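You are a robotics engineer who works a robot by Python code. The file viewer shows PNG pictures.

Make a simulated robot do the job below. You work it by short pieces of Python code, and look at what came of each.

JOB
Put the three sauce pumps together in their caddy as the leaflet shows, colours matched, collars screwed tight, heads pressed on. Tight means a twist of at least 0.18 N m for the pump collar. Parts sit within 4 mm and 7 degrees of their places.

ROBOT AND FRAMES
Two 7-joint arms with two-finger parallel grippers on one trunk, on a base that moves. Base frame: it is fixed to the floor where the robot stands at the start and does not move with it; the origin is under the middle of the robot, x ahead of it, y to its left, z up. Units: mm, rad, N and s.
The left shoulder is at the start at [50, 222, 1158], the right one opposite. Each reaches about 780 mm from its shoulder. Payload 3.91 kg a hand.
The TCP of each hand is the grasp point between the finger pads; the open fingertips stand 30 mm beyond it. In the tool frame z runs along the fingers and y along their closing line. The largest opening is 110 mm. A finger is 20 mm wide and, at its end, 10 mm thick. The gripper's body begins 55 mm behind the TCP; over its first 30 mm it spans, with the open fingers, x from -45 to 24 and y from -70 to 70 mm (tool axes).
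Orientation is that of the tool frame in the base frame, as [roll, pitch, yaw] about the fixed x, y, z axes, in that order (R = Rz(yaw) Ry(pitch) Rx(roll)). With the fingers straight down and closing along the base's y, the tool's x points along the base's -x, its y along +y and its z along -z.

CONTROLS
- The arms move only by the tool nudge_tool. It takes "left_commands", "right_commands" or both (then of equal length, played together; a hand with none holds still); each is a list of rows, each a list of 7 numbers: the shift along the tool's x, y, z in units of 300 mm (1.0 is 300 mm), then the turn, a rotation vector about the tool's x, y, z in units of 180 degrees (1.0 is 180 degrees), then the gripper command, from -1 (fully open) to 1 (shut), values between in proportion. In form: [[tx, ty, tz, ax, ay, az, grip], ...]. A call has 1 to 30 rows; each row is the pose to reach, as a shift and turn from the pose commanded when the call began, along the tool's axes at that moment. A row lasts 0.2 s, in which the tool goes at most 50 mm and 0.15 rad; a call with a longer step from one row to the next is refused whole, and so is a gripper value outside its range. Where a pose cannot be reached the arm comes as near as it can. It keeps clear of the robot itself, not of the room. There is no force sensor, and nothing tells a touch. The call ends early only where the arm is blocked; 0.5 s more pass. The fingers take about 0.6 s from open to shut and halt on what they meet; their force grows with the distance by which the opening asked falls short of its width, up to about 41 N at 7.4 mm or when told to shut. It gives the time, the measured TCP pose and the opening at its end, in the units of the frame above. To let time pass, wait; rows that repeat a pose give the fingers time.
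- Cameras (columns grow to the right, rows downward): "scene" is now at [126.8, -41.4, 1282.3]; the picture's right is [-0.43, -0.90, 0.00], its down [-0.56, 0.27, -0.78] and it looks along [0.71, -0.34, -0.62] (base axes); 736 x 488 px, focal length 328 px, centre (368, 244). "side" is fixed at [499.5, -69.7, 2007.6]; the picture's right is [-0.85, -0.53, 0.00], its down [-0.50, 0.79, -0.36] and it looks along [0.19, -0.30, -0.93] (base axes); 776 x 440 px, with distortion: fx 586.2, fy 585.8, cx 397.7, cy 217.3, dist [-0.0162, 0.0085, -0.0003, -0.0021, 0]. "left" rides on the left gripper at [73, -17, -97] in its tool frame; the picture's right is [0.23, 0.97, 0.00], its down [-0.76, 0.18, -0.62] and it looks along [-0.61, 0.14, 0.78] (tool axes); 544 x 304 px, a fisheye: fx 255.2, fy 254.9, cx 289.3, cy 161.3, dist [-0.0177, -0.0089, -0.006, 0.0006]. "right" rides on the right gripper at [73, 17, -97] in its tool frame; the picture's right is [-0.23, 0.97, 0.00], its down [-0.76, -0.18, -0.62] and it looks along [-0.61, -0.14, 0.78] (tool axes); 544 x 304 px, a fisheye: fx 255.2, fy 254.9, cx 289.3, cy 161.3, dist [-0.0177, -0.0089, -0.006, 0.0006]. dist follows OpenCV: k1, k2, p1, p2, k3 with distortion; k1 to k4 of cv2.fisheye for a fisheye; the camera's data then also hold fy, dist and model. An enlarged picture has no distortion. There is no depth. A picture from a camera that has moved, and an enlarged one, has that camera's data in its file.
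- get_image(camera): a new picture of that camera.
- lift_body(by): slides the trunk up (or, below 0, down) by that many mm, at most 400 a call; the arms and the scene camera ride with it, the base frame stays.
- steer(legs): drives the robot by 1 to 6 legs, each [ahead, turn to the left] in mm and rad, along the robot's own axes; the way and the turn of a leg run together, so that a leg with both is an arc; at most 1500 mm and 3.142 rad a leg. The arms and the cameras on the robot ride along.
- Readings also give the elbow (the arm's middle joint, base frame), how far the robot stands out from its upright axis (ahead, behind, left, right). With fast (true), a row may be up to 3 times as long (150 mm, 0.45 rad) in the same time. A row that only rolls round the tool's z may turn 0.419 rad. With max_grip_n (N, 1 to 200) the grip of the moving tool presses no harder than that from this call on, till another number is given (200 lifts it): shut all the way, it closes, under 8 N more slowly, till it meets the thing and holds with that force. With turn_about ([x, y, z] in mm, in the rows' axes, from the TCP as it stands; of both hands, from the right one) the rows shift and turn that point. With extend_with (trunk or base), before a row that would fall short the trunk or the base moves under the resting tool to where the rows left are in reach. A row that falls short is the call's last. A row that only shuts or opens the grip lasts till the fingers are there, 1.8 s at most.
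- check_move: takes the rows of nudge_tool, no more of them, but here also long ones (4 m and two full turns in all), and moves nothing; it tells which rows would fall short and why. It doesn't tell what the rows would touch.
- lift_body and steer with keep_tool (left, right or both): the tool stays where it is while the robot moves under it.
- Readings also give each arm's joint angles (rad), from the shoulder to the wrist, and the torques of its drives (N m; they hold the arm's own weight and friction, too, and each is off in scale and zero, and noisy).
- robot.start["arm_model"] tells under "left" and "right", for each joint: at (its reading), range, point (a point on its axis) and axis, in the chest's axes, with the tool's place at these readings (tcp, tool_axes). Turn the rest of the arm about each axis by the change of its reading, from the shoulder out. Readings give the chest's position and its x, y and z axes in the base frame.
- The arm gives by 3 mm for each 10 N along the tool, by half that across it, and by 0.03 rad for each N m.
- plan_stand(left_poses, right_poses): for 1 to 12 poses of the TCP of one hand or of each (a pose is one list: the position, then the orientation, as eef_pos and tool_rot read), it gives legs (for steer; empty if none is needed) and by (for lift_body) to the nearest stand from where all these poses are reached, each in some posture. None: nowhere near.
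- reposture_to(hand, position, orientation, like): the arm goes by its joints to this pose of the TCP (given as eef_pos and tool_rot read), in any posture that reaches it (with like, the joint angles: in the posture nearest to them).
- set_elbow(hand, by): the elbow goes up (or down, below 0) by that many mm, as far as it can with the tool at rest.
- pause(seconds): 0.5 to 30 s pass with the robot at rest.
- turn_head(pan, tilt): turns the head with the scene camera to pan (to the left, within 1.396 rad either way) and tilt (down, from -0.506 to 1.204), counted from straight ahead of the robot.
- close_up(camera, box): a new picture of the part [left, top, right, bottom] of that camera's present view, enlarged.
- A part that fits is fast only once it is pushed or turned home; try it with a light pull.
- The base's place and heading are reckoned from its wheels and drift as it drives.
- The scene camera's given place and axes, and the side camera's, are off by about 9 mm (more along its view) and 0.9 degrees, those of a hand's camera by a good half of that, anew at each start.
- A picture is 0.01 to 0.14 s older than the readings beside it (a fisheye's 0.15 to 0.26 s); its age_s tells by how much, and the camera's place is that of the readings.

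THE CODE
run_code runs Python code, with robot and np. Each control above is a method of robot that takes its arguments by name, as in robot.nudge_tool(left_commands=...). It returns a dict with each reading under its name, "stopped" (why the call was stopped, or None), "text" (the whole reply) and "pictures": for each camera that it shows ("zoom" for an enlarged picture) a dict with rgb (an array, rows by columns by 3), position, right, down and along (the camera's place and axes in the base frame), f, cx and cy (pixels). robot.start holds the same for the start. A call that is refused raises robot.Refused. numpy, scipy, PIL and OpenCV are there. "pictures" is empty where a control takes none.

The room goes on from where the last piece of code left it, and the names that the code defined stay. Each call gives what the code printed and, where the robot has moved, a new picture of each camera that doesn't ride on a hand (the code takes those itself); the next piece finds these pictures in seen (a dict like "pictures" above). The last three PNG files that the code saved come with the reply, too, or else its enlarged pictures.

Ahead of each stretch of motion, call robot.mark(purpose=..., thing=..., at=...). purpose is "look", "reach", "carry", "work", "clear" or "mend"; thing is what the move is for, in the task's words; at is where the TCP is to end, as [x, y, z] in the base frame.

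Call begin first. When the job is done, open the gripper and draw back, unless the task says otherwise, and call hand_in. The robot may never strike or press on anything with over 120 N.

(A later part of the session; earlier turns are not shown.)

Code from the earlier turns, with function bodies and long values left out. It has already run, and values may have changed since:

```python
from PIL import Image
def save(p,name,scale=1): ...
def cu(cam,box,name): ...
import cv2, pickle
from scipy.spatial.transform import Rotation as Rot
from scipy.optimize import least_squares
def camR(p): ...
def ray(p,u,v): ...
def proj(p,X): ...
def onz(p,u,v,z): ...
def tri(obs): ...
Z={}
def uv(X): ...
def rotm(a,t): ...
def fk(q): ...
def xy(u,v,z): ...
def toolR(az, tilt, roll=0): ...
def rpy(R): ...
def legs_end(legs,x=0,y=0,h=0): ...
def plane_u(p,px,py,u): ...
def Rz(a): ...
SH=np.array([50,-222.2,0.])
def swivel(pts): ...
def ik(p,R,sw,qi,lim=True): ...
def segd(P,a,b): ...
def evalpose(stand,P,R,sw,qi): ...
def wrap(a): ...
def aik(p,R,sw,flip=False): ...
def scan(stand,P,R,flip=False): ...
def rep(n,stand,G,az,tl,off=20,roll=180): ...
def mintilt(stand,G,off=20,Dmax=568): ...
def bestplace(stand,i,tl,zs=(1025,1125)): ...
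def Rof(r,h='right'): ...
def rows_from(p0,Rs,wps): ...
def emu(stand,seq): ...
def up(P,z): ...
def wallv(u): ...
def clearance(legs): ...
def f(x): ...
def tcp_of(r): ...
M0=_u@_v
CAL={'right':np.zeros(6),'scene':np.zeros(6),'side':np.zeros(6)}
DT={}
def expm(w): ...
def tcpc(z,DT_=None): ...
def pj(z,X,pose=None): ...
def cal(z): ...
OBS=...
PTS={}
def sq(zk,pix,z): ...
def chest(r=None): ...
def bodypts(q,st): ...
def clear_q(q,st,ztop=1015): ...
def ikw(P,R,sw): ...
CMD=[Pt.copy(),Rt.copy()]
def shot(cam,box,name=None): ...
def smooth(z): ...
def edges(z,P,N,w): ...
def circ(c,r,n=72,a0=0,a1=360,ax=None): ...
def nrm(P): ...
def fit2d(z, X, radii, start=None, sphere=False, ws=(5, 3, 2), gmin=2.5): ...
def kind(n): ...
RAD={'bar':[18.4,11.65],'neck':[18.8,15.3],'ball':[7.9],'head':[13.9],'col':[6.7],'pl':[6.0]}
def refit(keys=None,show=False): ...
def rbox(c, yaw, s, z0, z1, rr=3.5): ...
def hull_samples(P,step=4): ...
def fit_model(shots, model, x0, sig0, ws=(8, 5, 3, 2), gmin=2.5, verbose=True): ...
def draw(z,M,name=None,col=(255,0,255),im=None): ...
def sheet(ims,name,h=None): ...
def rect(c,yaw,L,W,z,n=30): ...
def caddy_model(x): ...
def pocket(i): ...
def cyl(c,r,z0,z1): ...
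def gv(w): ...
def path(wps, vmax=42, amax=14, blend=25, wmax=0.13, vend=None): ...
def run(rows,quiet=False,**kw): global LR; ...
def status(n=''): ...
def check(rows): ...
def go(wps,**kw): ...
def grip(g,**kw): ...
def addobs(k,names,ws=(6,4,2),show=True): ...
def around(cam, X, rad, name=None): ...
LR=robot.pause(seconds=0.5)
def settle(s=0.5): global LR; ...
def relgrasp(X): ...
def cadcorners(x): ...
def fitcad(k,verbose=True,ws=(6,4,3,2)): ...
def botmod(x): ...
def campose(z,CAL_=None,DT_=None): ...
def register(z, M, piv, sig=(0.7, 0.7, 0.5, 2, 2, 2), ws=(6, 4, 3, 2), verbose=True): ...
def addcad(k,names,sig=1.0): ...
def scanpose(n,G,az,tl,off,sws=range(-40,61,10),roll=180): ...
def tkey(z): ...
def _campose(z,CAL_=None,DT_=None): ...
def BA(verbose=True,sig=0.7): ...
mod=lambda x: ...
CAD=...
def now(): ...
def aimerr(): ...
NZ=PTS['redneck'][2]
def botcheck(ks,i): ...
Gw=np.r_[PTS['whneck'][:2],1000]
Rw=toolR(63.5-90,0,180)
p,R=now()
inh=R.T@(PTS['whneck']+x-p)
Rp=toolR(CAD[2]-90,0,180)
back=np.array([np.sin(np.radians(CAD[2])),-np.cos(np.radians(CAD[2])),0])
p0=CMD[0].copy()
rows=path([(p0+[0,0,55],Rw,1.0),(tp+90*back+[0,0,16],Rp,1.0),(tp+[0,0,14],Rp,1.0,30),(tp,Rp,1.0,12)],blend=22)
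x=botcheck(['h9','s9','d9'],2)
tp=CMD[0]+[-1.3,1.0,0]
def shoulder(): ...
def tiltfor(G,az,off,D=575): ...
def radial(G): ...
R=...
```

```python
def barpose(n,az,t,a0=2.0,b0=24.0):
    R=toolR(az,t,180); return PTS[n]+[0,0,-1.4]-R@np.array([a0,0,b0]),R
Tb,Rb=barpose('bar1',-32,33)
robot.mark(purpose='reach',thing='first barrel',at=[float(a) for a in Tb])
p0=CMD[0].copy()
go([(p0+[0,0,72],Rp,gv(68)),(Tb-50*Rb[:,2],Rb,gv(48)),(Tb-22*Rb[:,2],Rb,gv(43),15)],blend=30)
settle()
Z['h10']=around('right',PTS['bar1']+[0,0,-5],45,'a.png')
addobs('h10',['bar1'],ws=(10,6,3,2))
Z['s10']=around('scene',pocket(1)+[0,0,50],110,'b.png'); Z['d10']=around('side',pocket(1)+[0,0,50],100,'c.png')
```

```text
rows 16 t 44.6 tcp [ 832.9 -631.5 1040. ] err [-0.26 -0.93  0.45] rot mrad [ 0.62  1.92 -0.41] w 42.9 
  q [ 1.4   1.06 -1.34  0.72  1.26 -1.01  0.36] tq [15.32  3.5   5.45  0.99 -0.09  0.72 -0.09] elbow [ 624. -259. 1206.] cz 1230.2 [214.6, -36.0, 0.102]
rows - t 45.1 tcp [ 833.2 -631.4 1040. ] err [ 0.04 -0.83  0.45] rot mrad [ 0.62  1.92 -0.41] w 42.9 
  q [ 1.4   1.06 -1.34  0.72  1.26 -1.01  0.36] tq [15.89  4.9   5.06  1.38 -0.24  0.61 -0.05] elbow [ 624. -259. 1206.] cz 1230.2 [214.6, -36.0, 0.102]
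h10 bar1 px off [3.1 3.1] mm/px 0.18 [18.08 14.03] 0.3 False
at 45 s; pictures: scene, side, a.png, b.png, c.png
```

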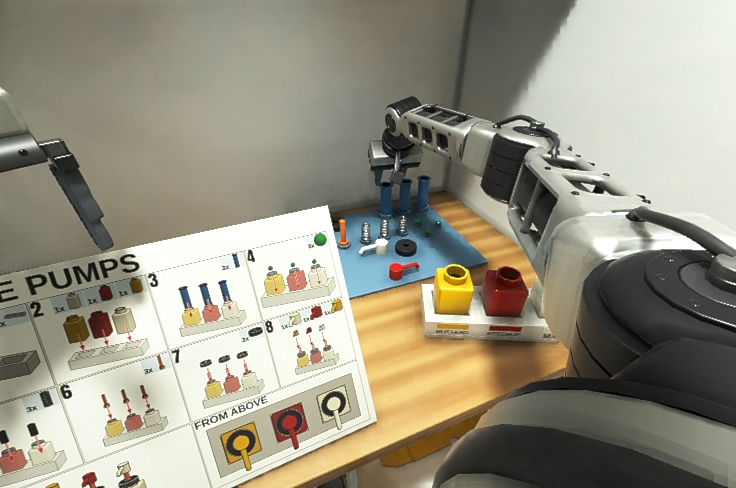

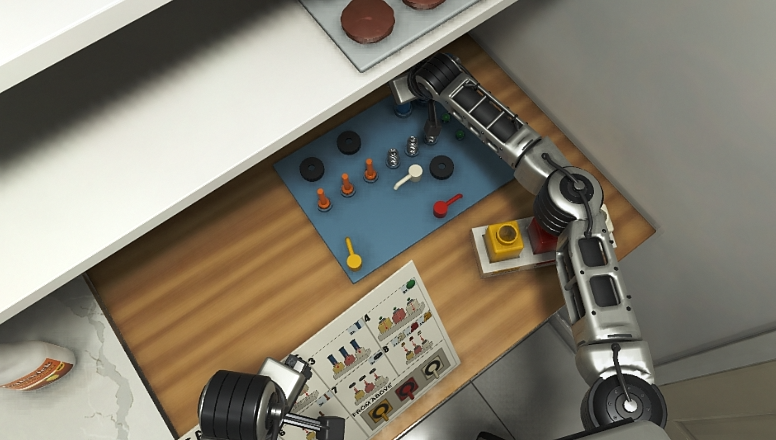

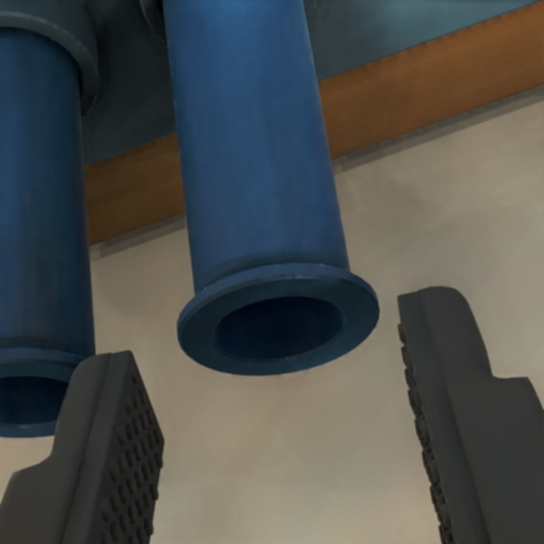

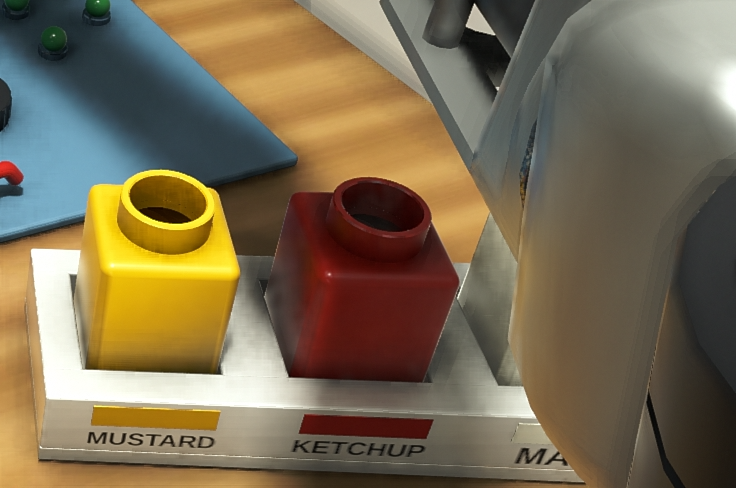

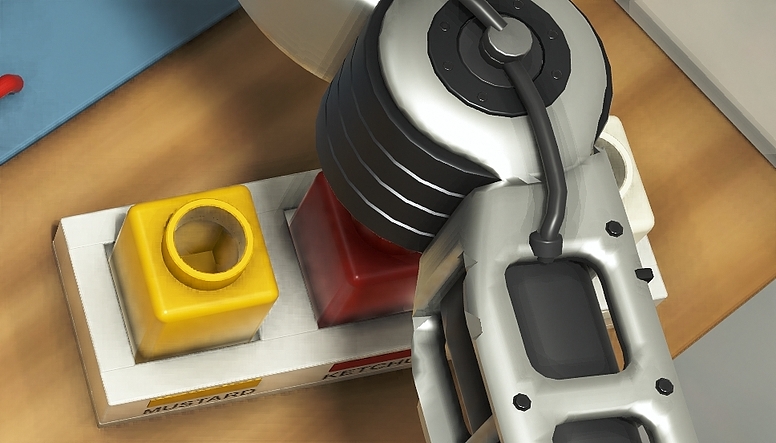

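```python
def expand(M,o):
    out=[]
    for it in M:
        ty=it[0]
        if ty in('curve','hull'): out.append(it)
        elif ty=='cyl':
            _,a,b,r=it; ax=(b-a)/np.linalg.norm(b-a); v=o-a; v=v-ax*(v@ax); d=np.linalg.norm(v); v/=d; w=np.cross(ax,v); c=r/d
            for s in(1,-1): off=r*(c*v+s*np.sqrt(1-c*c)*w); out.append(('curve',np.linspace(a+off,b+off,30)))
        elif ty=='arc':
            _,c,ax,r,side,deg=it; ax=ax/np.linalg.norm(ax); v=o-c; v=v-ax*(v@ax); v*=side/np.linalg.norm(v); w=np.cross(ax,v); t=np.radians(np.linspace(-deg,deg,max(int(deg/2.5),8)))
            out.append(('curve',c+r*(np.outer(np.cos(t),v)+np.outer(np.sin(t),w))))
        elif ty=='sph':
            _,c,r=it; out.append(('curve',circ(c,r,ax=c-o)))
    return out
def fit_model(shots,model,x0,sig0,ws=(8,5,3,2),gmin=2.0,verbose=True,xs=None):
    x0=np.array(x0,float); x=x0.copy() if xs is None else np.array(xs,float); sig0=np.array(sig0,float)
    poses=[campose(z) for z in shots]
    def samp(x,S=None):
        M=model(x); out=[]; Sn=[]; k=0
        for z,po in zip(shots,poses):
            for ty,X in expand(M,po[0]):
                P=pj(z,X,po)
                if ty=='hull':
                    h=hull_samples(P) if S is None else S[k]; a=h[:,0].astype(int); b=h[:,1].astype(int); Q=P[a]+(P[b]-P[a])*h[:,2:]; T=P[b]-P[a]; T/=np.linalg.norm(T,axis=1)[:,None]; N=np.stack([T[:,1],-T[:,0]],1); Sn.append(h)
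                else: Q=P; N=nrm(P); Sn.append(None)
                out.append((z,Q,N)); k+=1
        return out,Sn
    for w in ws:
        o,S=samp(x); Q0=np.vstack([q for _,q,_ in o]); N0=np.vstack([n for _,_,n in o])
        dg=[edges(z,q,n,w) for z,q,n in o]; b=np.concatenate([d for d,g in dg]); g=np.concatenate([g for d,g in dg]); W=np.where(g>gmin,np.minimum(g/8,1),0)
        A=np.zeros((len(b),len(x)))
        for i in range(len(x)):
            xx=x.copy(); xx[i]+=0.01; A[:,i]=((np.vstack([q for _,q,_ in samp(xx,S)[0]])-Q0)*N0).sum(1)/0.01
        dx=np.zeros(len(x))
        for it in range(10):
            e=b-A@dx; ww=0.2*W/(1+(e/(max(w/2,1) if it<3 else 0.8))**2); Hs=A.T@(A*ww[:,None])+np.diag(1/sig0**2); dx=np.linalg.solve(Hs,A.T@(ww*b)+(x0-x)/sig0**2)
        x=x+dx
    e=b-A@dx; inl=((W>0)&(abs(e)<1)).mean(); sd=np.sqrt(np.diag(np.linalg.inv(Hs)))
    if verbose: print('fit',x,'+-',sd,'inl %.2f'%inl)
    return x
_draw=draw
def draw(z,M,name=None,col=(255,0,255),im=None): return _draw(z,expand(M,campose(z)[0]),name,col,im)
def register(z,M,piv,sig=(0.7,0.7,0.5,2,2,2),ws=(6,4,3,2),verbose=True):
    z.pop('corr',None); z['piv']=np.array(piv,float); M=expand(M,campose(z)[0])
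    def mod(x): return [(t,(X-z['piv']-x[:3])@expm(x[3:]/1000)+z['piv']) for t,X in M]
    x=fit_model([z],mod,np.zeros(6),sig,ws=ws,verbose=False); z['corr']=x
    if verbose: print(z['cam'],'registered',x)
def axis(a,b): v=np.array([np.tan(np.radians(a)),np.tan(np.radians(b)),1.]); return v/np.linalg.norm(v)
BAR=dict(rf=18.4,rb=11.6,rt=14.1,th=2.6,L=94.)
def barrel(X,ax,B=None,lo=80,foot=False):
    B=B or BAR
    M=[('curve',circ(X,B['rf'],ax=ax)),('curve',circ(X,B['rb'],ax=ax)),('arc',X-ax*B['th'],ax,B['rf'],1,70),('cyl',X-ax*12,X-ax*lo,B['rt'])]
    if foot: M.append(('arc',X-ax*B['L'],ax,B['rt'],1,75))
    return M
mod=lambda x:barrel(x[:3],axis(x[3],x[4]),dict(rf=x[5],rb=x[6],rt=x[7],th=x[8]))
x=fit_model([Z[k] for k in ['h10','sd_m1','s1_mat']],mod,[*PTS['bar1'],0,0,18.4,11.6,14.1,2.6],[1,1,1,.5,.5,.3,.3,1,1],ws=(8,5,3,2))
print(x[:3]-PTS['bar1']); BAR.update(rf=x[5],rb=x[6],rt=x[7],th=x[8])
x=fit_model([Z['h10']],lambda x:barrel(x[:3],axis(x[3],x[4])),[*PTS['bar1'],0,0],[.7,.7,.4,.3,.3],ws=(8,5,3,2)); print(x[:3]-PTS['bar1'])
def fingers(z=None,w=None):
    p,R=now() if z is None else tcpc(z); w=(LR['right_grip_width'] if z is None else z['w']) if w is None else w
    return [('curve',p+np.array([[9.5,s*w/2,10],[9.5,s*w/2,29.5],[-9.5,s*w/2,29.5],[-9.5,s*w/2,10]])@R.T) for s in(1,-1)]
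draw(Z['h10'],barrel(x[:3],axis(x[3],x[4]))+fingers(),'a.png');
```

```text
fit [ 852.89 -642.86 1001.55    0.26   -0.56   18.35   11.78   14.41    2.21] +- [0.16 0.18 0.21 0.27 0.26 0.11 0.11 0.1  0.33] inl 0.49
[-0.1   0.09  0.27]
fit [ 853.75 -642.95 1001.52    0.06   -0.02] +- [0.31 0.27 0.26 0.23 0.2 ] inl 0.29
[0.76 0.01 0.24]
at 45 s; pictures: a.png
```

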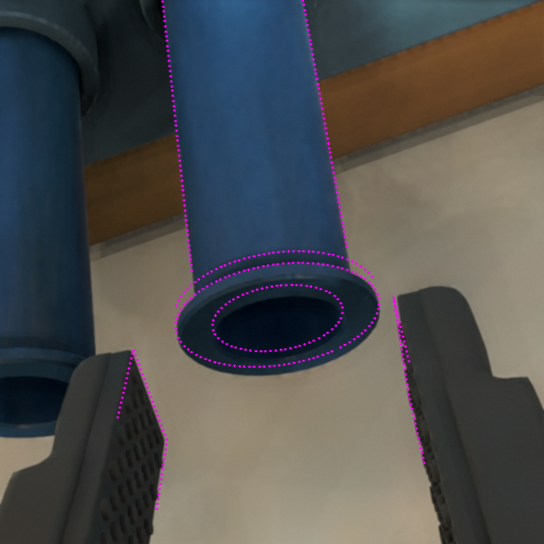

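```python
BAR.update(rf=18.4,rb=11.7,rt=14.3,th=2.5)
x=fit_model([Z['h10']],lambda x:barrel(x[:3],axis(x[3],x[4]),dict(BAR,th=x[5],rt=x[6],rb=x[7])),[*PTS['bar1'],0,0,2.5,14.3,11.7],[1,1,2,.3,.3,1,.3,.3],ws=(5,3,2),xs=[*(PTS['bar1']+[0,0,2]),0,0,2.5,14.3,11.7]); print(x[:3]-PTS['bar1'])
im1=draw(Z['h10'],barrel(x[:3],axis(x[3],x[4]),dict(BAR,th=x[5],rt=x[6],rb=x[7])))
Z['h10b']=around('right',PTS['bar3']+[5,15,-5],55); im2=draw(Z['h10b'],barrel(PTS['bar3'],axis(0,0))+barrel(PTS['bar2'],axis(0,0)))
Z['h10c']=around('right',PTS['col2'],50); addobs('h10c',['col2'],ws=(8,5,3,2)); im3=draw(Z['h10c'],[('curve',circ(PTS['col2'],6.7))])
Z['h10a']=around('right',PTS['ballA'],50); addobs('h10a',['ballA'],ws=(8,5,3,2))
Z['h10p']=around('right',PTS['pl2'],70); addobs('h10p',['pl1','pl2','pl3'],ws=(5,3,2))
sheet([im1,im2,im3],'a.png')
```

```text
fit [ 854.06 -643.2  1003.22    0.15   -0.1     2.82   14.4    11.48] +- [0.54 0.43 0.38 0.19 0.16 0.23 0.1  0.09] inl 0.63
[ 1.07 -0.25  1.95]
h10c col2 px off [-4.2 13.9] mm/px 0.44 [6.52] 0.82 True
h10a ballA px off [6.  1.1] mm/px 0.34 [8.5] 0.38 False
h10p pl1 px off [0. 0.] mm/px 0.73 [6.] 0.0 False
h10p pl2 px off [0. 0.] mm/px 0.59 [6.] 0.0 False
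h10p pl3 px off [-4.9 12.1] mm/px 0.46 [5.8] 0.06 False
at 45 s; pictures: a.png
```

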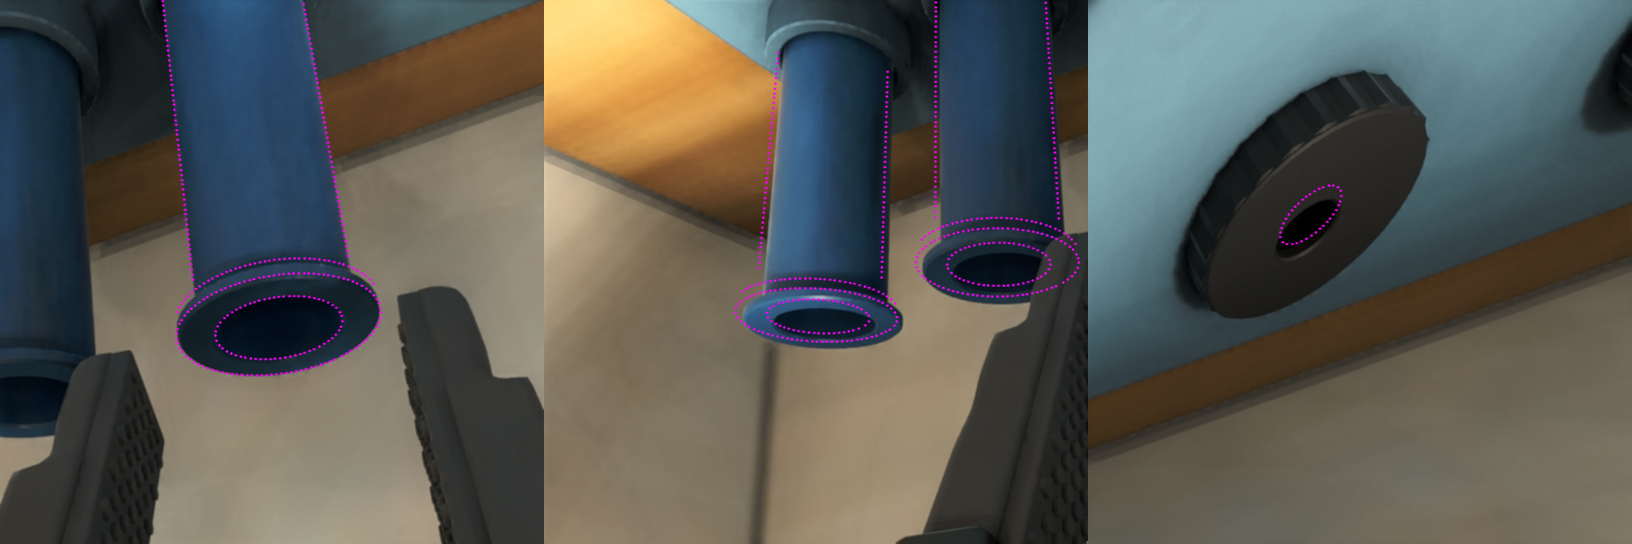

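```python
for k in ['h5','h7','h9','h10','h10b','h10c']:
    z=Z[k]; p,R=z['tcp']; print(k,R.T@(z['position']-p),Rot.from_matrix(M0.T@R.T@camR(z)).as_rotvec()*1000,z['f'],z['cx'],z['cy'],z['age_s'])
OBS.pop('h10c'); OBS.pop('h10a'); OBS.pop('h10p'); OBS.pop('h10')
Z['s10f']=around('scene',PTS['bar1']+[0,0,5],70)
addobs('s10f',['bar2','bar3','bar1'],ws=(6,4,2)); OBS.pop('s10f')
draw(Z['s10f'],barrel(PTS['bar3'],axis(0,0))+barrel(PTS['bar2'],axis(0,0))+barrel(PTS['bar1'],axis(0,0))+fingers(),'a.png');
print(LR['text'])
```

```text
h5 [ 71.4   15.57 -96.96] [-1.63  1.12 -0.67] 683.7 360.6 412.8 0.219
h7 [ 74.31  15.93 -96.95] [-0.82  3.06 -0.56] 558.8 287.1 498.0 0.203
h9 [ 72.99  15.94 -95.96] [ 0.35 -0.85 -0.01] 593.0 258.0 476.5 0.193
h10 [ 75.76  16.3  -97.35] [-0.66  1.56 -0.37] 894.0 258.6 466.9 0.208
h10b [ 75.76  16.3  -97.35] [-0.66  1.56 -0.37] 748.3 657.0 328.6 0.208
h10c [ 75.76  16.3  -97.35] [-0.66  1.56 -0.37] 523.6 -227.6 695.1 0.208
s10f bar2 px off [0.6 0.6] mm/px 0.44 [18.21 11.38] 0.6 True
s10f bar3 px off [-0.1  0.7] mm/px 0.45 [18.41 11.52] 0.75 True
s10f bar1 px off [0.  0.6] mm/px 0.43 [18.33 11.48] 0.69 True
time: 45.1
left_eef_pos: [651.2, -17.8, 1223.8]
left_tool_rot: [3.141, 0.0, -3.038]
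left_grip_width: 109.9
left_joint angles: [1.909, 0.086, -1.412, 1.264, -1.295, 1.843, -1.897]
left_joint torques: [12.26, 1.55, 5.85, -0.25, 0.07, 0.1, 0.08]
left_elbow: [516.3, 222.8, 1331.4]
right_eef_pos: [833.2, -631.4, 1040.0]
right_tool_rot: [-3.141, 0.574, 2.583]
right_grip_width: 42.9
right_joint angles: [1.395, 1.063, -1.344, 0.717, 1.265, -1.009, 0.365]
right_joint torques: [15.89, 4.9, 5.06, 1.38, -0.24, 0.61, -0.05]
right_elbow: [469.9, -485.9, 1205.7]
trunk travel left (down, up): [-470.0, 13.0]
robot x, y, heading: [214.6, -36.0, 0.102]
stands out: [593.0, 293.0, 293.0, 695.0]
chest position: [213.1, -37.3, 1230.2]
chest axes: [[0.9947, 0.1029, 0.0], [-0.1029, 0.9947, 0.0], [0.0, 0.0, 1.0]]
head pan, tilt: [-0.85, 0.621]
at 45 s; pictures: a.png
```

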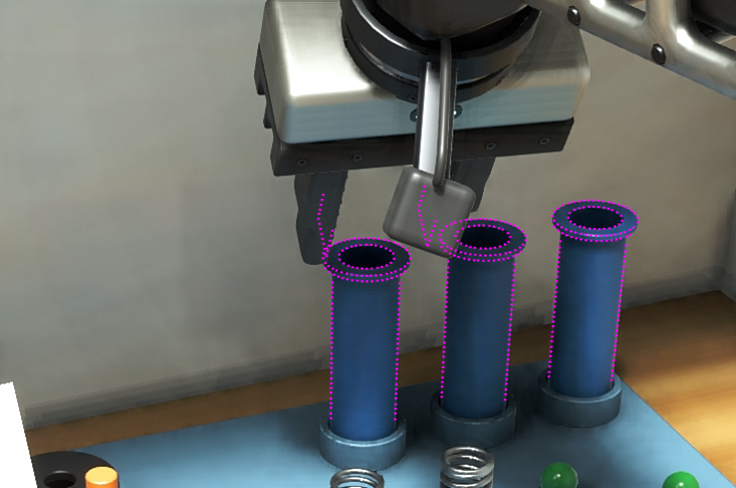

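```python
Hf=robot.get_image(camera='right')['pictures']['right']; 
o,R=campose(Z['h10']); pf=dict(Hf,position=o,right=R[:,0],down=R[:,1],along=R[:,2])
im=cv2.resize(Hf['rgb'],None,fx=2,fy=2,interpolation=cv2.INTER_CUBIC)
for n,X in PTS.items():
    q=proj(pf,X)[0]*2
    if 0<q[0]<1088 and 0<q[1]<608 and 'neck' not in n: cv2.circle(im,(int(q[0]),int(q[1])),2,(255,0,255),-1)
Image.fromarray(im).save('a.png')
ob=[]
for k,n,st in [('h10','bar1',(2,11)),('h10b','bar3',(5,7)),('h10b','bar2',(3,8)),('h10c','col2',(-4,14)),('h10a','ballA',(3,8))]:
    c0=pj(Z[k],PTS[n])[0]; c,rr,inl=fit2d(Z[k],PTS[n],RAD[kind(n)],start=c0+st,sphere='ball' in n,ws=(4,3,2)); print(k,n,c-c0,rr,inl)
    if inl>0.4: ob.append((k,n,c))
def f(x):
    D={45.1:x}; return np.r_[np.concatenate([pj(Z[k],PTS[n],campose(Z[k],CAL,D))[0]-c for k,n,c in ob])/0.7,x/[5,5,5,30,30,30]]
s=least_squares(f,np.zeros(6)); print(s.x,np.sqrt(np.diag(np.linalg.inv(s.jac.T@s.jac))),s.fun)
print('in tool axes',CMD[1].T@s.x[:3],CMD[1].T@s.x[3:])
C,h=chest(); _,_,pts,axs=fk(np.array(LR['right_joint angles'])); print(axs@Rz(h).T)
```

```text
h10 bar1 [ 4.37 11.51] [18.   11.39] 0.6875
h10b bar3 [6.49 6.89] [18.1  11.32] 0.7152777777777778
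h10b bar2 [3.96 8.41] [17.75 11.04] 0.5694444444444444
h10c col2 [-4.2  13.98] [6.53] 0.8472222222222222
h10a ballA [ 5.94 12.05] [7.92] 0.3611111111111111
[-1.92  1.02 -1.02  2.58  4.2   0.81] [0.66 0.36 0.2  4.29 9.15 3.23] [-0.79 -0.1  -0.64  0.39  1.45 -0.3   0.19  0.07 -0.38  0.2  -0.2   0.09  0.14  0.03]
in tool axes [ 2.37 -0.15 -0.33] [-0.41  4.93 -0.7 ]
[[ 0.1  -0.99  0.  ]
 [-0.17 -0.02 -0.98]
 [ 0.57 -0.82 -0.08]
 [-0.01 -0.11  0.99]
 [ 0.97 -0.25 -0.02]
 [-0.24 -0.95  0.19]
 [ 0.46 -0.29 -0.84]]
at 45 s; pictures: a.png
```

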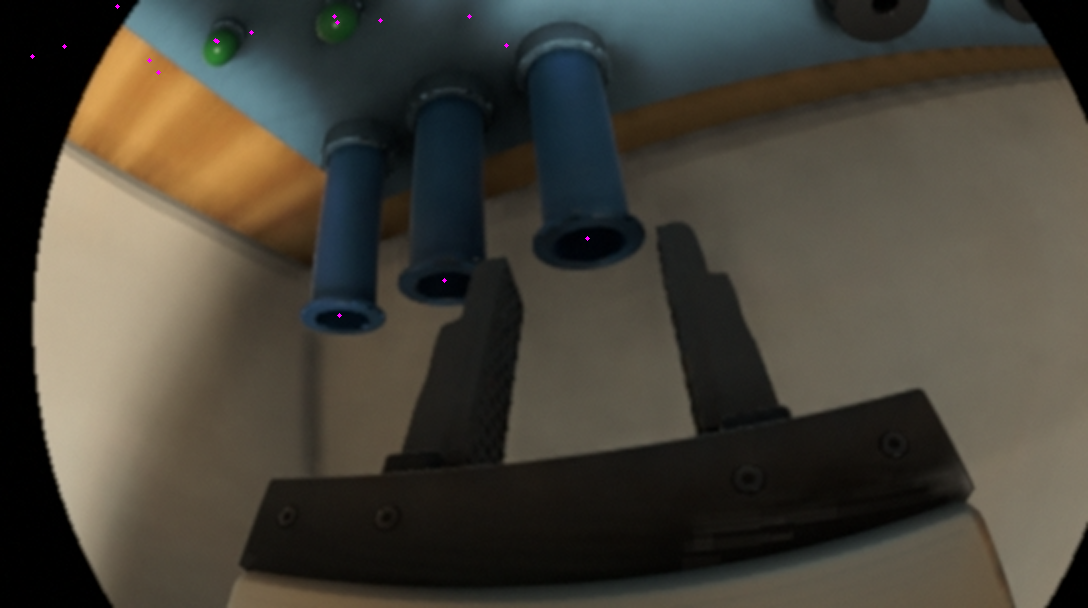

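```python
DT[45.1]=s.x; BAR.update(rf=18.3,rb=11.5,rt=14.3,th=2.8)
e=aimerr(); print(e)
go([(Tb-e,Rb,gv(43),10)],amax=8,quiet=True)
grip(1.0,max_grip_n=18)
def inhand_barrel(z,X0,ax0=None,sig=(1.5,1.5,1.5,1.5,1.5),ws=(10,6,4,3,2),lo=80,foot=False):
    best=None
    x=fit_model([z],lambda x:barrel(x[:3],axis(x[3],x[4]),lo=lo,foot=foot),[*X0,0,0],sig,ws=ws)
    p,R=tcpc(z); print('top in hand',R.T@(x[:3]-p),'lean',x[3:]); return x
Z['h11']=around('right',PTS['bar1']+[0,0,-15],45)
x=inhand_barrel(Z['h11'],PTS['bar1']-DT[45.1][:3])
draw(Z['h11'],barrel(x[:3],axis(x[3],x[4]))+fingers(),'a.png');
```

```text
[-1.88  0.19 -0.56]
rows 1 t 47.1 tcp [ 844.6 -637.4 1022.9] err [-0.61 -0.3   1.24] rot mrad [ 0.62  1.92 -0.41] w 35.7 
  q [ 1.38  0.95 -1.32  0.49  1.3  -0.96  0.24] tq [16.85  4.38  3.54  1.65 -0.23  0.62 -0.03] elbow [ 636. -227. 1200.] cz 1230.2 [214.6, -36.0, 0.102]
fit [ 853.41 -642.82 1003.73    0.1    -0.22] +- [0.39 0.31 0.24 0.21 0.2 ] inl 0.54
top in hand [ 1.73  0.09 21.71] lean [ 0.1  -0.22]
at 47 s; pictures: scene, side, a.png
```

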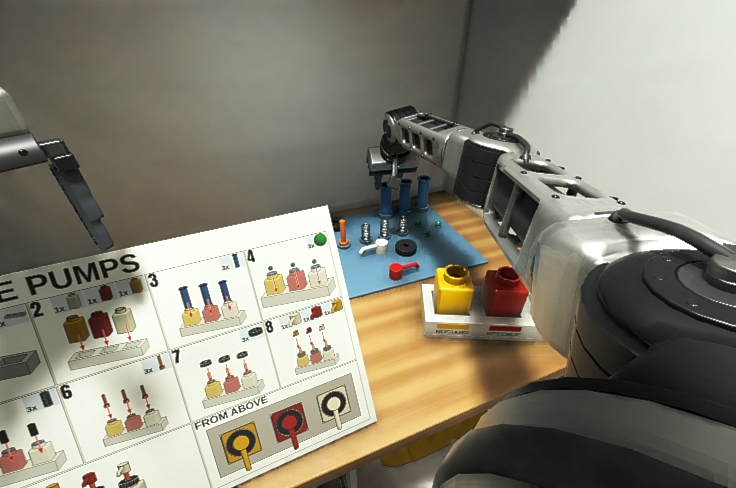

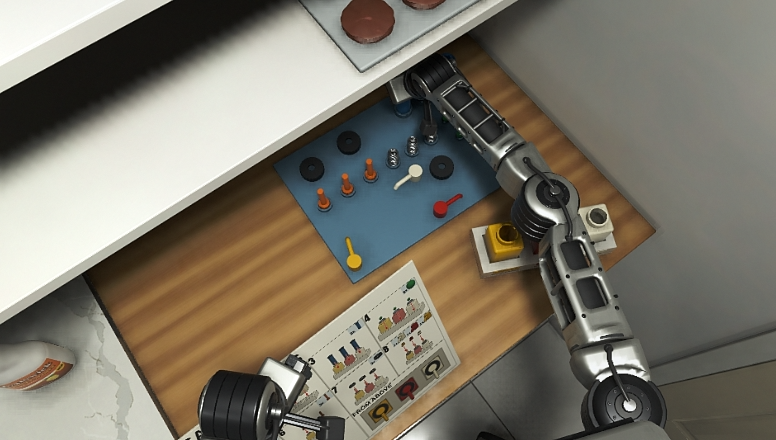

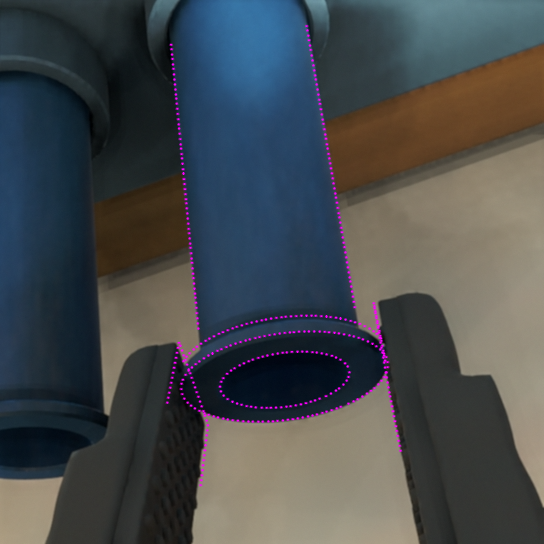

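```python
p,R=tcpc(Z['h11']); inh=R.T@(x[:3]-p)
def neck(X): return [('curve',circ(X,18.8)),('curve',circ(X,15.3))]
Z['d11']=around('side',pocket(2)+[0,0,70],50)
NECK=[None]*3
NECK[0]=fit_model([Z[k] for k in ['d7','s7','d10','s5']],lambda x:neck(x),[*pocket(0)[:2],1013],[1.5,1.5,2],ws=(8,5,3,2))
NECK[1]=fit_model([Z[k] for k in ['d9','s9','s10']],lambda x:neck(x),[*pocket(1)[:2],1013],[1.5,1.5,2],ws=(8,5,3,2))
NECK[2]=fit_model([Z['d11']],lambda x:neck(x),[*pocket(2)[:2],NECK[1][2]],[1.5,1.5,.05],ws=(8,5,3,2))
print([NECK[i]-pocket(i) for i in range(3)])
def carry_barrel(i,az_from,az_to,extra=[]):
    global Rp
    Rp=Rz(np.radians(az_to-az_from))@CMD[1]
    tp=NECK[i]+[0,0,94.5+6]-Rp@inh; p0=CMD[0].copy(); d=tp-p0; d[2]=0; d/=np.linalg.norm(d)
    robot.mark(purpose='carry',thing='barrel',at=[float(tp[0]),float(tp[1]),float(tp[2]-88)])
    rows=path([(p0+[0,0,40],CMD[1],1.0,22),(np.r_[(p0+70*d)[:2],tp[2]+10],CMD[1],1.0)]+extra+[(tp+[0,0,16],Rp,1.0),(tp,Rp,1.0,10)],blend=22,amax=11); t=check(rows); print(t,len(rows))
    return rows,t
rows,t=carry_barrel(2,-32,-105)
if 'every' in t:
    run(rows); settle()
    Z['h12']=around('right',NECK[2]+[0,0,45],65,'a.png'); Z['s12']=around('scene',NECK[2]+[0,0,40],65,'b.png'); Z['d12']=around('side',NECK[2]+[0,0,30],60,'c.png')
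```

```text
fit [ 526.93 -473.33 1011.73] +- [0.08 0.12 0.16] inl 0.58
fit [ 464.46 -532.24 1011.41] +- [0.07 0.16 0.16] inl 0.78
fit [ 402.74 -590.64 1011.41] +- [0.1  0.11 0.05] inl 0.78
[array([-0.4 , -0.72, 70.98]), array([-0.6 , -0.51, 70.66]), array([-0.05,  0.21, 70.66])]
every row is in reach 18
rows 18 t 51.1 tcp [ 407.1 -580.6 1129.9] err [ 1.76 -0.   -1.17] rot mrad [ 0.52  2.11 -1.41] w 35.7 
  q [ 1.22  2.27 -1.16  2.29  1.3  -1.76  1.95] tq [-0.98  6.69  6.38 -1.28 -0.74 -0.11 -0.1 ] elbow [ 334. -407. 1296.] cz 1228.3 [214.6, -36.0, 0.102]
rows - t 51.6 tcp [ 407.2 -580.7 1130.1] err [ 1.86 -0.1  -0.97] rot mrad [ 0.52  2.11 -1.41] w 35.7 
  q [ 1.22  2.27 -1.16  2.29  1.3  -1.76  1.95] tq [-1.    5.87  6.42 -1.66 -0.72 -0.18 -0.08] elbow [ 338. -408. 1298.] cz 1228.2 [214.6, -36.0, 0.102]
at 52 s; pictures: scene, side, a.png, b.png, c.png
```

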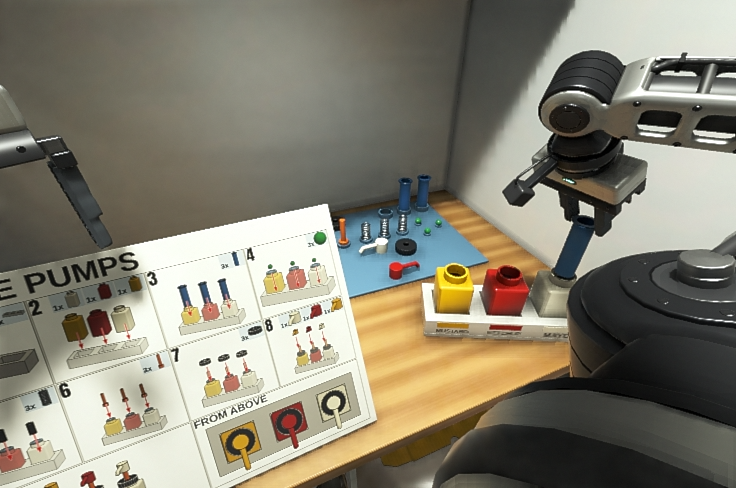

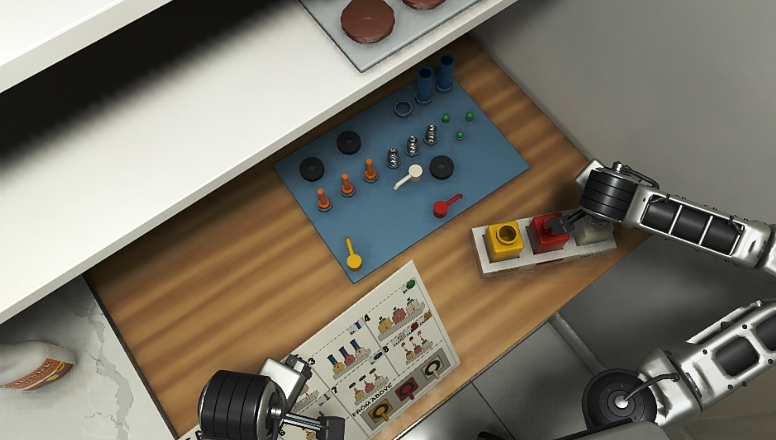

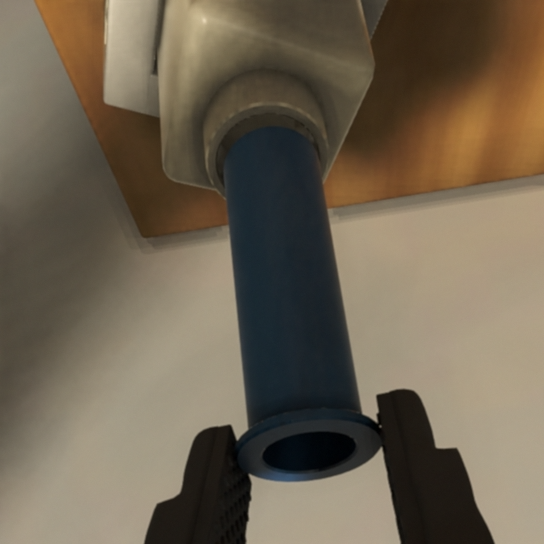

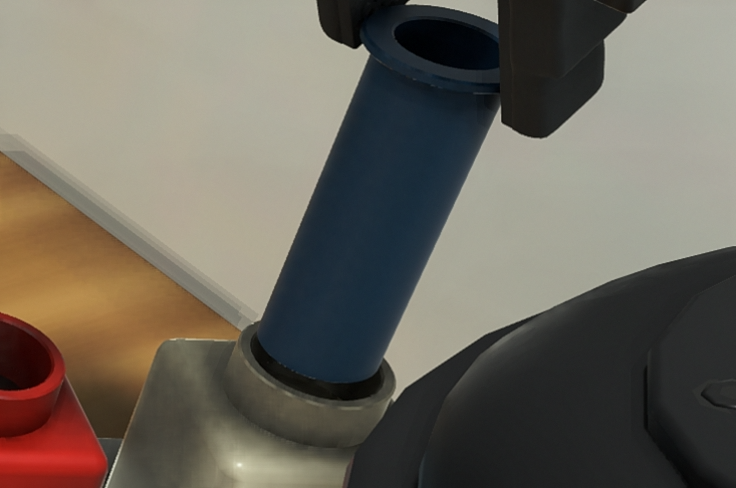

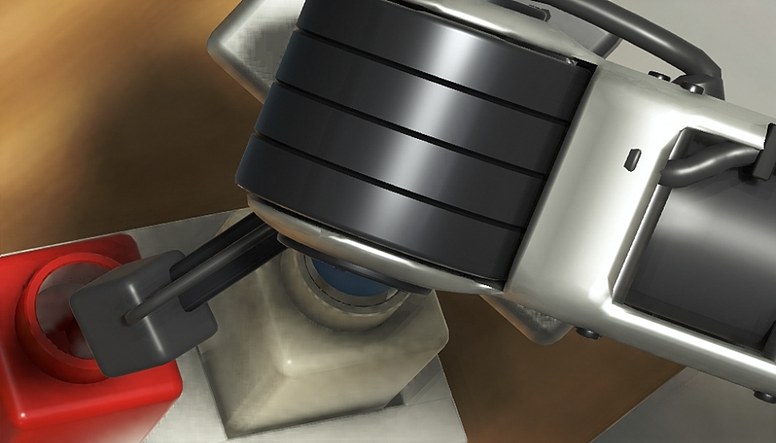

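```python
UP=np.array([0,0,1.])
def neckm(X,deg=100): return [('arc',X,UP,18.8,1,deg),('arc',X,UP,15.3,1,deg),('cyl',X-[0,0,2],X-[0,0,12],18.8)]
def barrel_f(F,ax,L): return barrel(F+ax*L,ax,dict(BAR,L=L),lo=L-3,foot=True)
def bar_check(ks,i,L=None):
    for k in ks: register(Z[k],neckm(NECK[i]),NECK[i],sig=(1.5,1.5,1.0,1,1,1),ws=(10,6,4,2))
    x=fit_model([Z[k] for k in ks],lambda x:barrel_f(x[:3],axis(x[3],x[4]),x[5]),[*(NECK[i]+[0,0,6]),0,0,BAR['L']],[2,2,2,1.5,1.5,2 if L is None else .2],ws=(12,8,5,3,2))
    print('foot - neck',x[:3]-NECK[i],'lean',x[3:5],'top - neck',x[:3]+axis(x[3],x[4])*x[5]-NECK[i])
    sheet([draw(Z[k],barrel_f(x[:3],axis(x[3],x[4]),x[5]),im=draw(Z[k],neckm(NECK[i]),col=(0,255,255))) for k in ks],'a.png',544)
    return x
x=bar_check(['h12','s12'],2)
```

```text
right registered [-0.59  1.03 -0.63 -0.01  0.01  0.  ]
scene registered [-0.35 -0.12 -0.5  -0.02  0.02  0.  ]
fit [ 403.79 -589.98 1016.26   -0.02   -0.45   93.82] +- [0.11 0.27 0.23 0.1  0.2  0.24] inl 0.47
foot - neck [1.05 0.66 4.84] lean [-0.02 -0.45] top - neck [ 1.01 -0.07 98.66]
at 52 s; pictures: a.png
```

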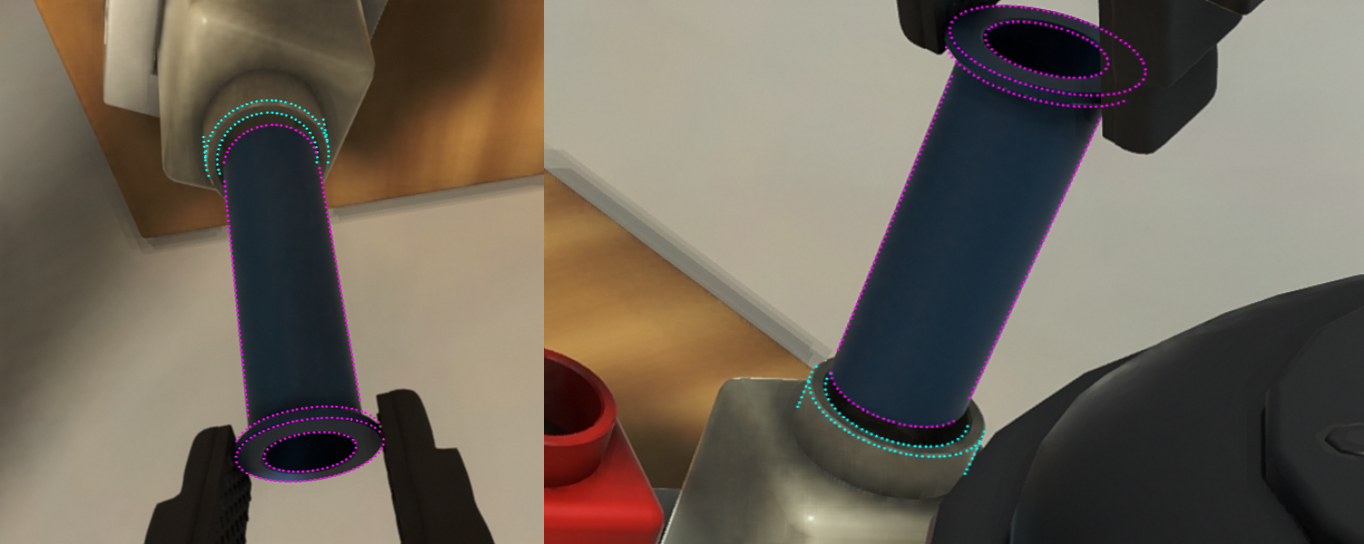

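```python
go([(CMD[0]+[-1.05,-0.6,-2.8],Rp,1.0,6)]); settle()
Z['h13']=around('right',NECK[2]+[0,0,45],65); Z['s13']=around('scene',NECK[2]+[0,0,40],65)
BAR['L']=93.9
x=bar_check(['h13','s13'],2,1)
```

```text
rows 1 t 52.1 tcp [ 406.1 -581.3 1126.7] err [ 1.81 -0.1  -1.57] rot mrad [ 0.09  0.49 -0.32] w 35.7 
  q [ 1.22  2.28 -1.17  2.29  1.29 -1.75  1.95] tq [-2.1   6.75  6.29 -1.13 -0.73 -0.13 -0.04] elbow [ 334. -406. 1298.] cz 1228.2 [214.6, -36.0, 0.102]
rows - t 52.6 tcp [ 405.9 -581.2 1126.7] err [ 1.61 -0.   -1.57] rot mrad [0.52 2.11 0.59] w 35.7 
  q [ 1.22  2.28 -1.17  2.29  1.29 -1.75  1.95] tq [-1.77  6.47  6.42 -1.59 -0.71 -0.18 -0.07] elbow [ 334. -406. 1298.] cz 1228.2 [214.6, -36.0, 0.102]
right registered [ 0.08  0.54 -0.48 -0.01  0.   -0.  ]
scene registered [-0.32 -0.12 -0.51 -0.02  0.02  0.  ]
fit [ 403.81 -589.34 1015.82   -0.54   -1.57   93.97] +- [0.15 0.24 0.23 0.13 0.19 0.18] inl 0.33
foot - neck [1.08 1.3  4.41] lean [-0.54 -1.57] top - neck [ 0.19 -1.27 98.34]
at 53 s; pictures: scene, side, a.png
```

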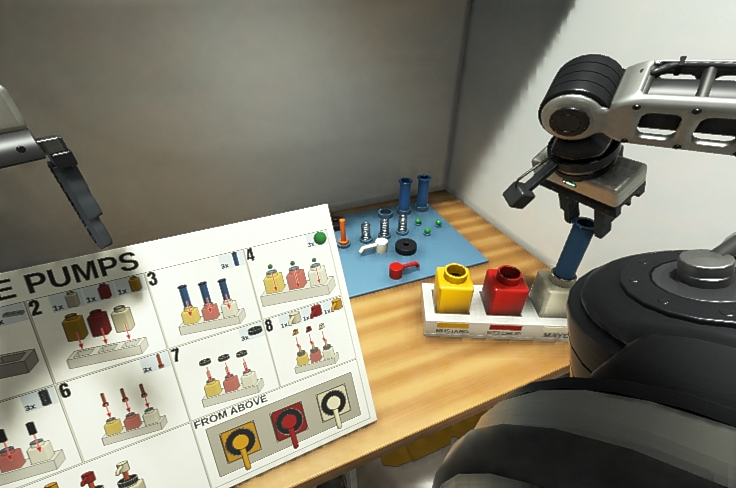

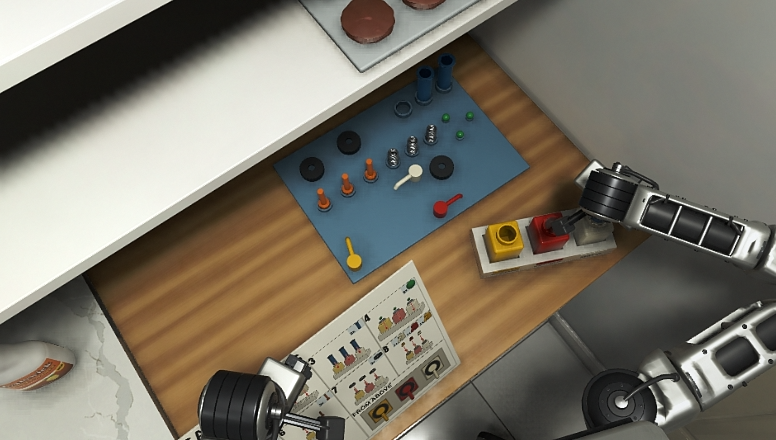

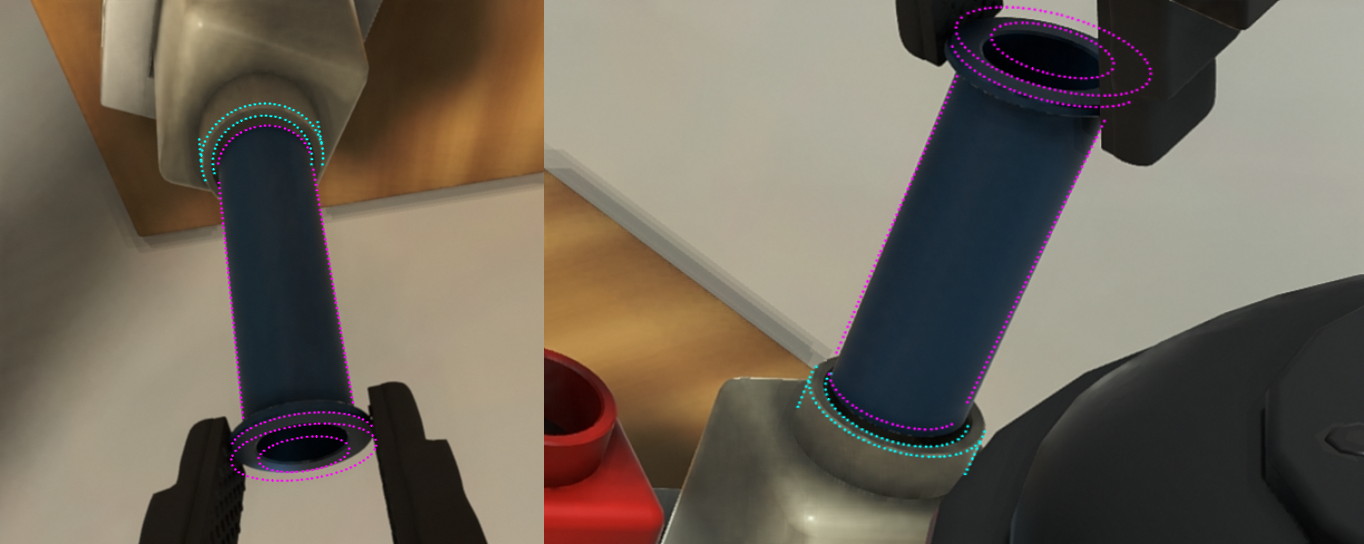

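```python
def bar_check(ks,i,h):
    for k in ks: register(Z[k],neckm(NECK[i]),NECK[i],sig=(1.5,1.5,1.0,1,1,1),ws=(10,6,4,2))
    x=fit_model([Z[k] for k in ks],lambda x:barrel_f(x[:3],axis(x[3],x[4]),BAR['L']),[*(NECK[i]+[0,0,h]),0,0],[2,2,2,1.5,1.5],ws=(10,7,5,3,2))
    print('foot - neck',x[:3]-NECK[i],'lean',x[3:5],'top - neck',x[:3]+axis(x[3],x[4])*BAR['L']-NECK[i])
    sheet([draw(Z[k],barrel_f(x[:3],axis(x[3],x[4]),BAR['L']),im=draw(Z[k],neckm(NECK[i]),col=(0,255,255))) for k in ks],'a.png',544)
    return x
x=bar_check(['h13','s13'],2,1.5)
```

```text
right registered [ 0.08  0.54 -0.48 -0.01  0.   -0.  ]
scene registered [-0.32 -0.12 -0.51 -0.02  0.02  0.  ]
fit [ 403.12 -591.01 1012.94    0.04   -0.51] +- [0.11 0.22 0.11 0.1  0.15] inl 0.46
foot - neck [ 0.38 -0.37  1.53] lean [ 0.04 -0.51] top - neck [ 0.45 -1.21 95.42]
at 53 s; pictures: a.png
```

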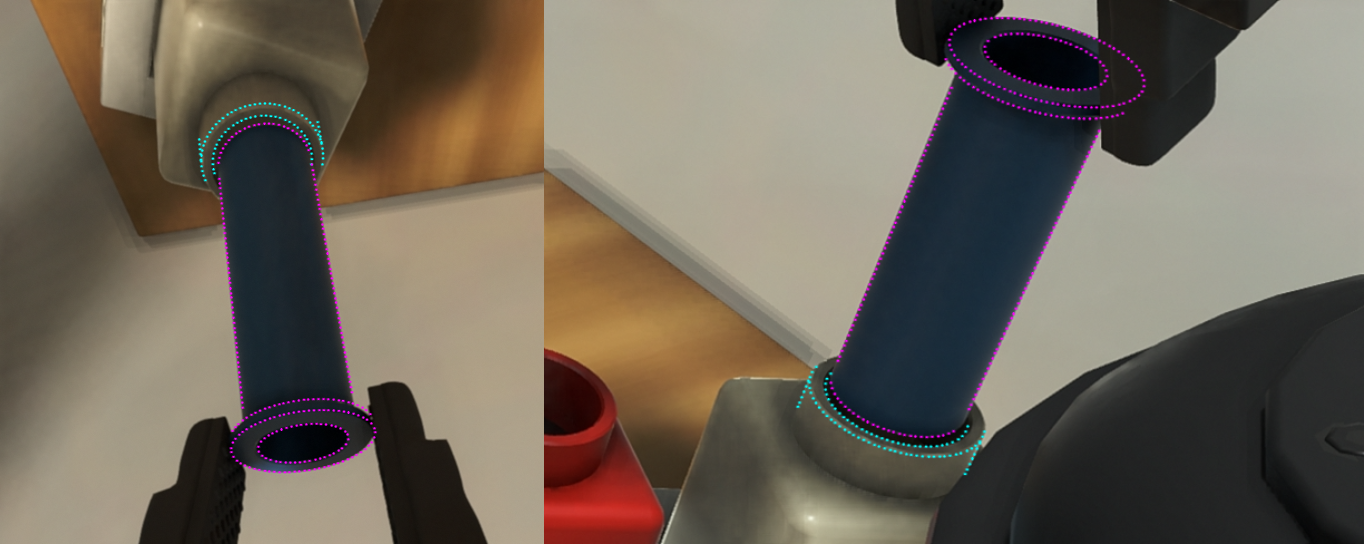

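```python
p0=CMD[0].copy()
go([(p0+[-0.3,0.3,-6],Rp,1.0,6),(p0+[-0.45,1.0,-83.2],Rp,1.0,20)],amax=8)
Z['h14']=around('right',NECK[2]+[0,0,5],40,'a.png'); Z['s14']=around('scene',NECK[2]+[0,0,10],50,'b.png')
```

```text
rows 8 t 54.7 tcp [ 404.8 -579.3 1044.9] err [ 0.96  0.9  -0.17] rot mrad [0.09 0.49 1.68] w 35.7 
  q [ 1.17  2.23 -1.47  2.32  1.09 -1.54  2.12] tq [-1.56  6.72  5.84 -0.57 -0.56 -0.25 -0.09] elbow [ 350. -407. 1292.] cz 1228.2 [214.6, -36.0, 0.102]
at 55 s; pictures: scene, side, a.png, b.png
```

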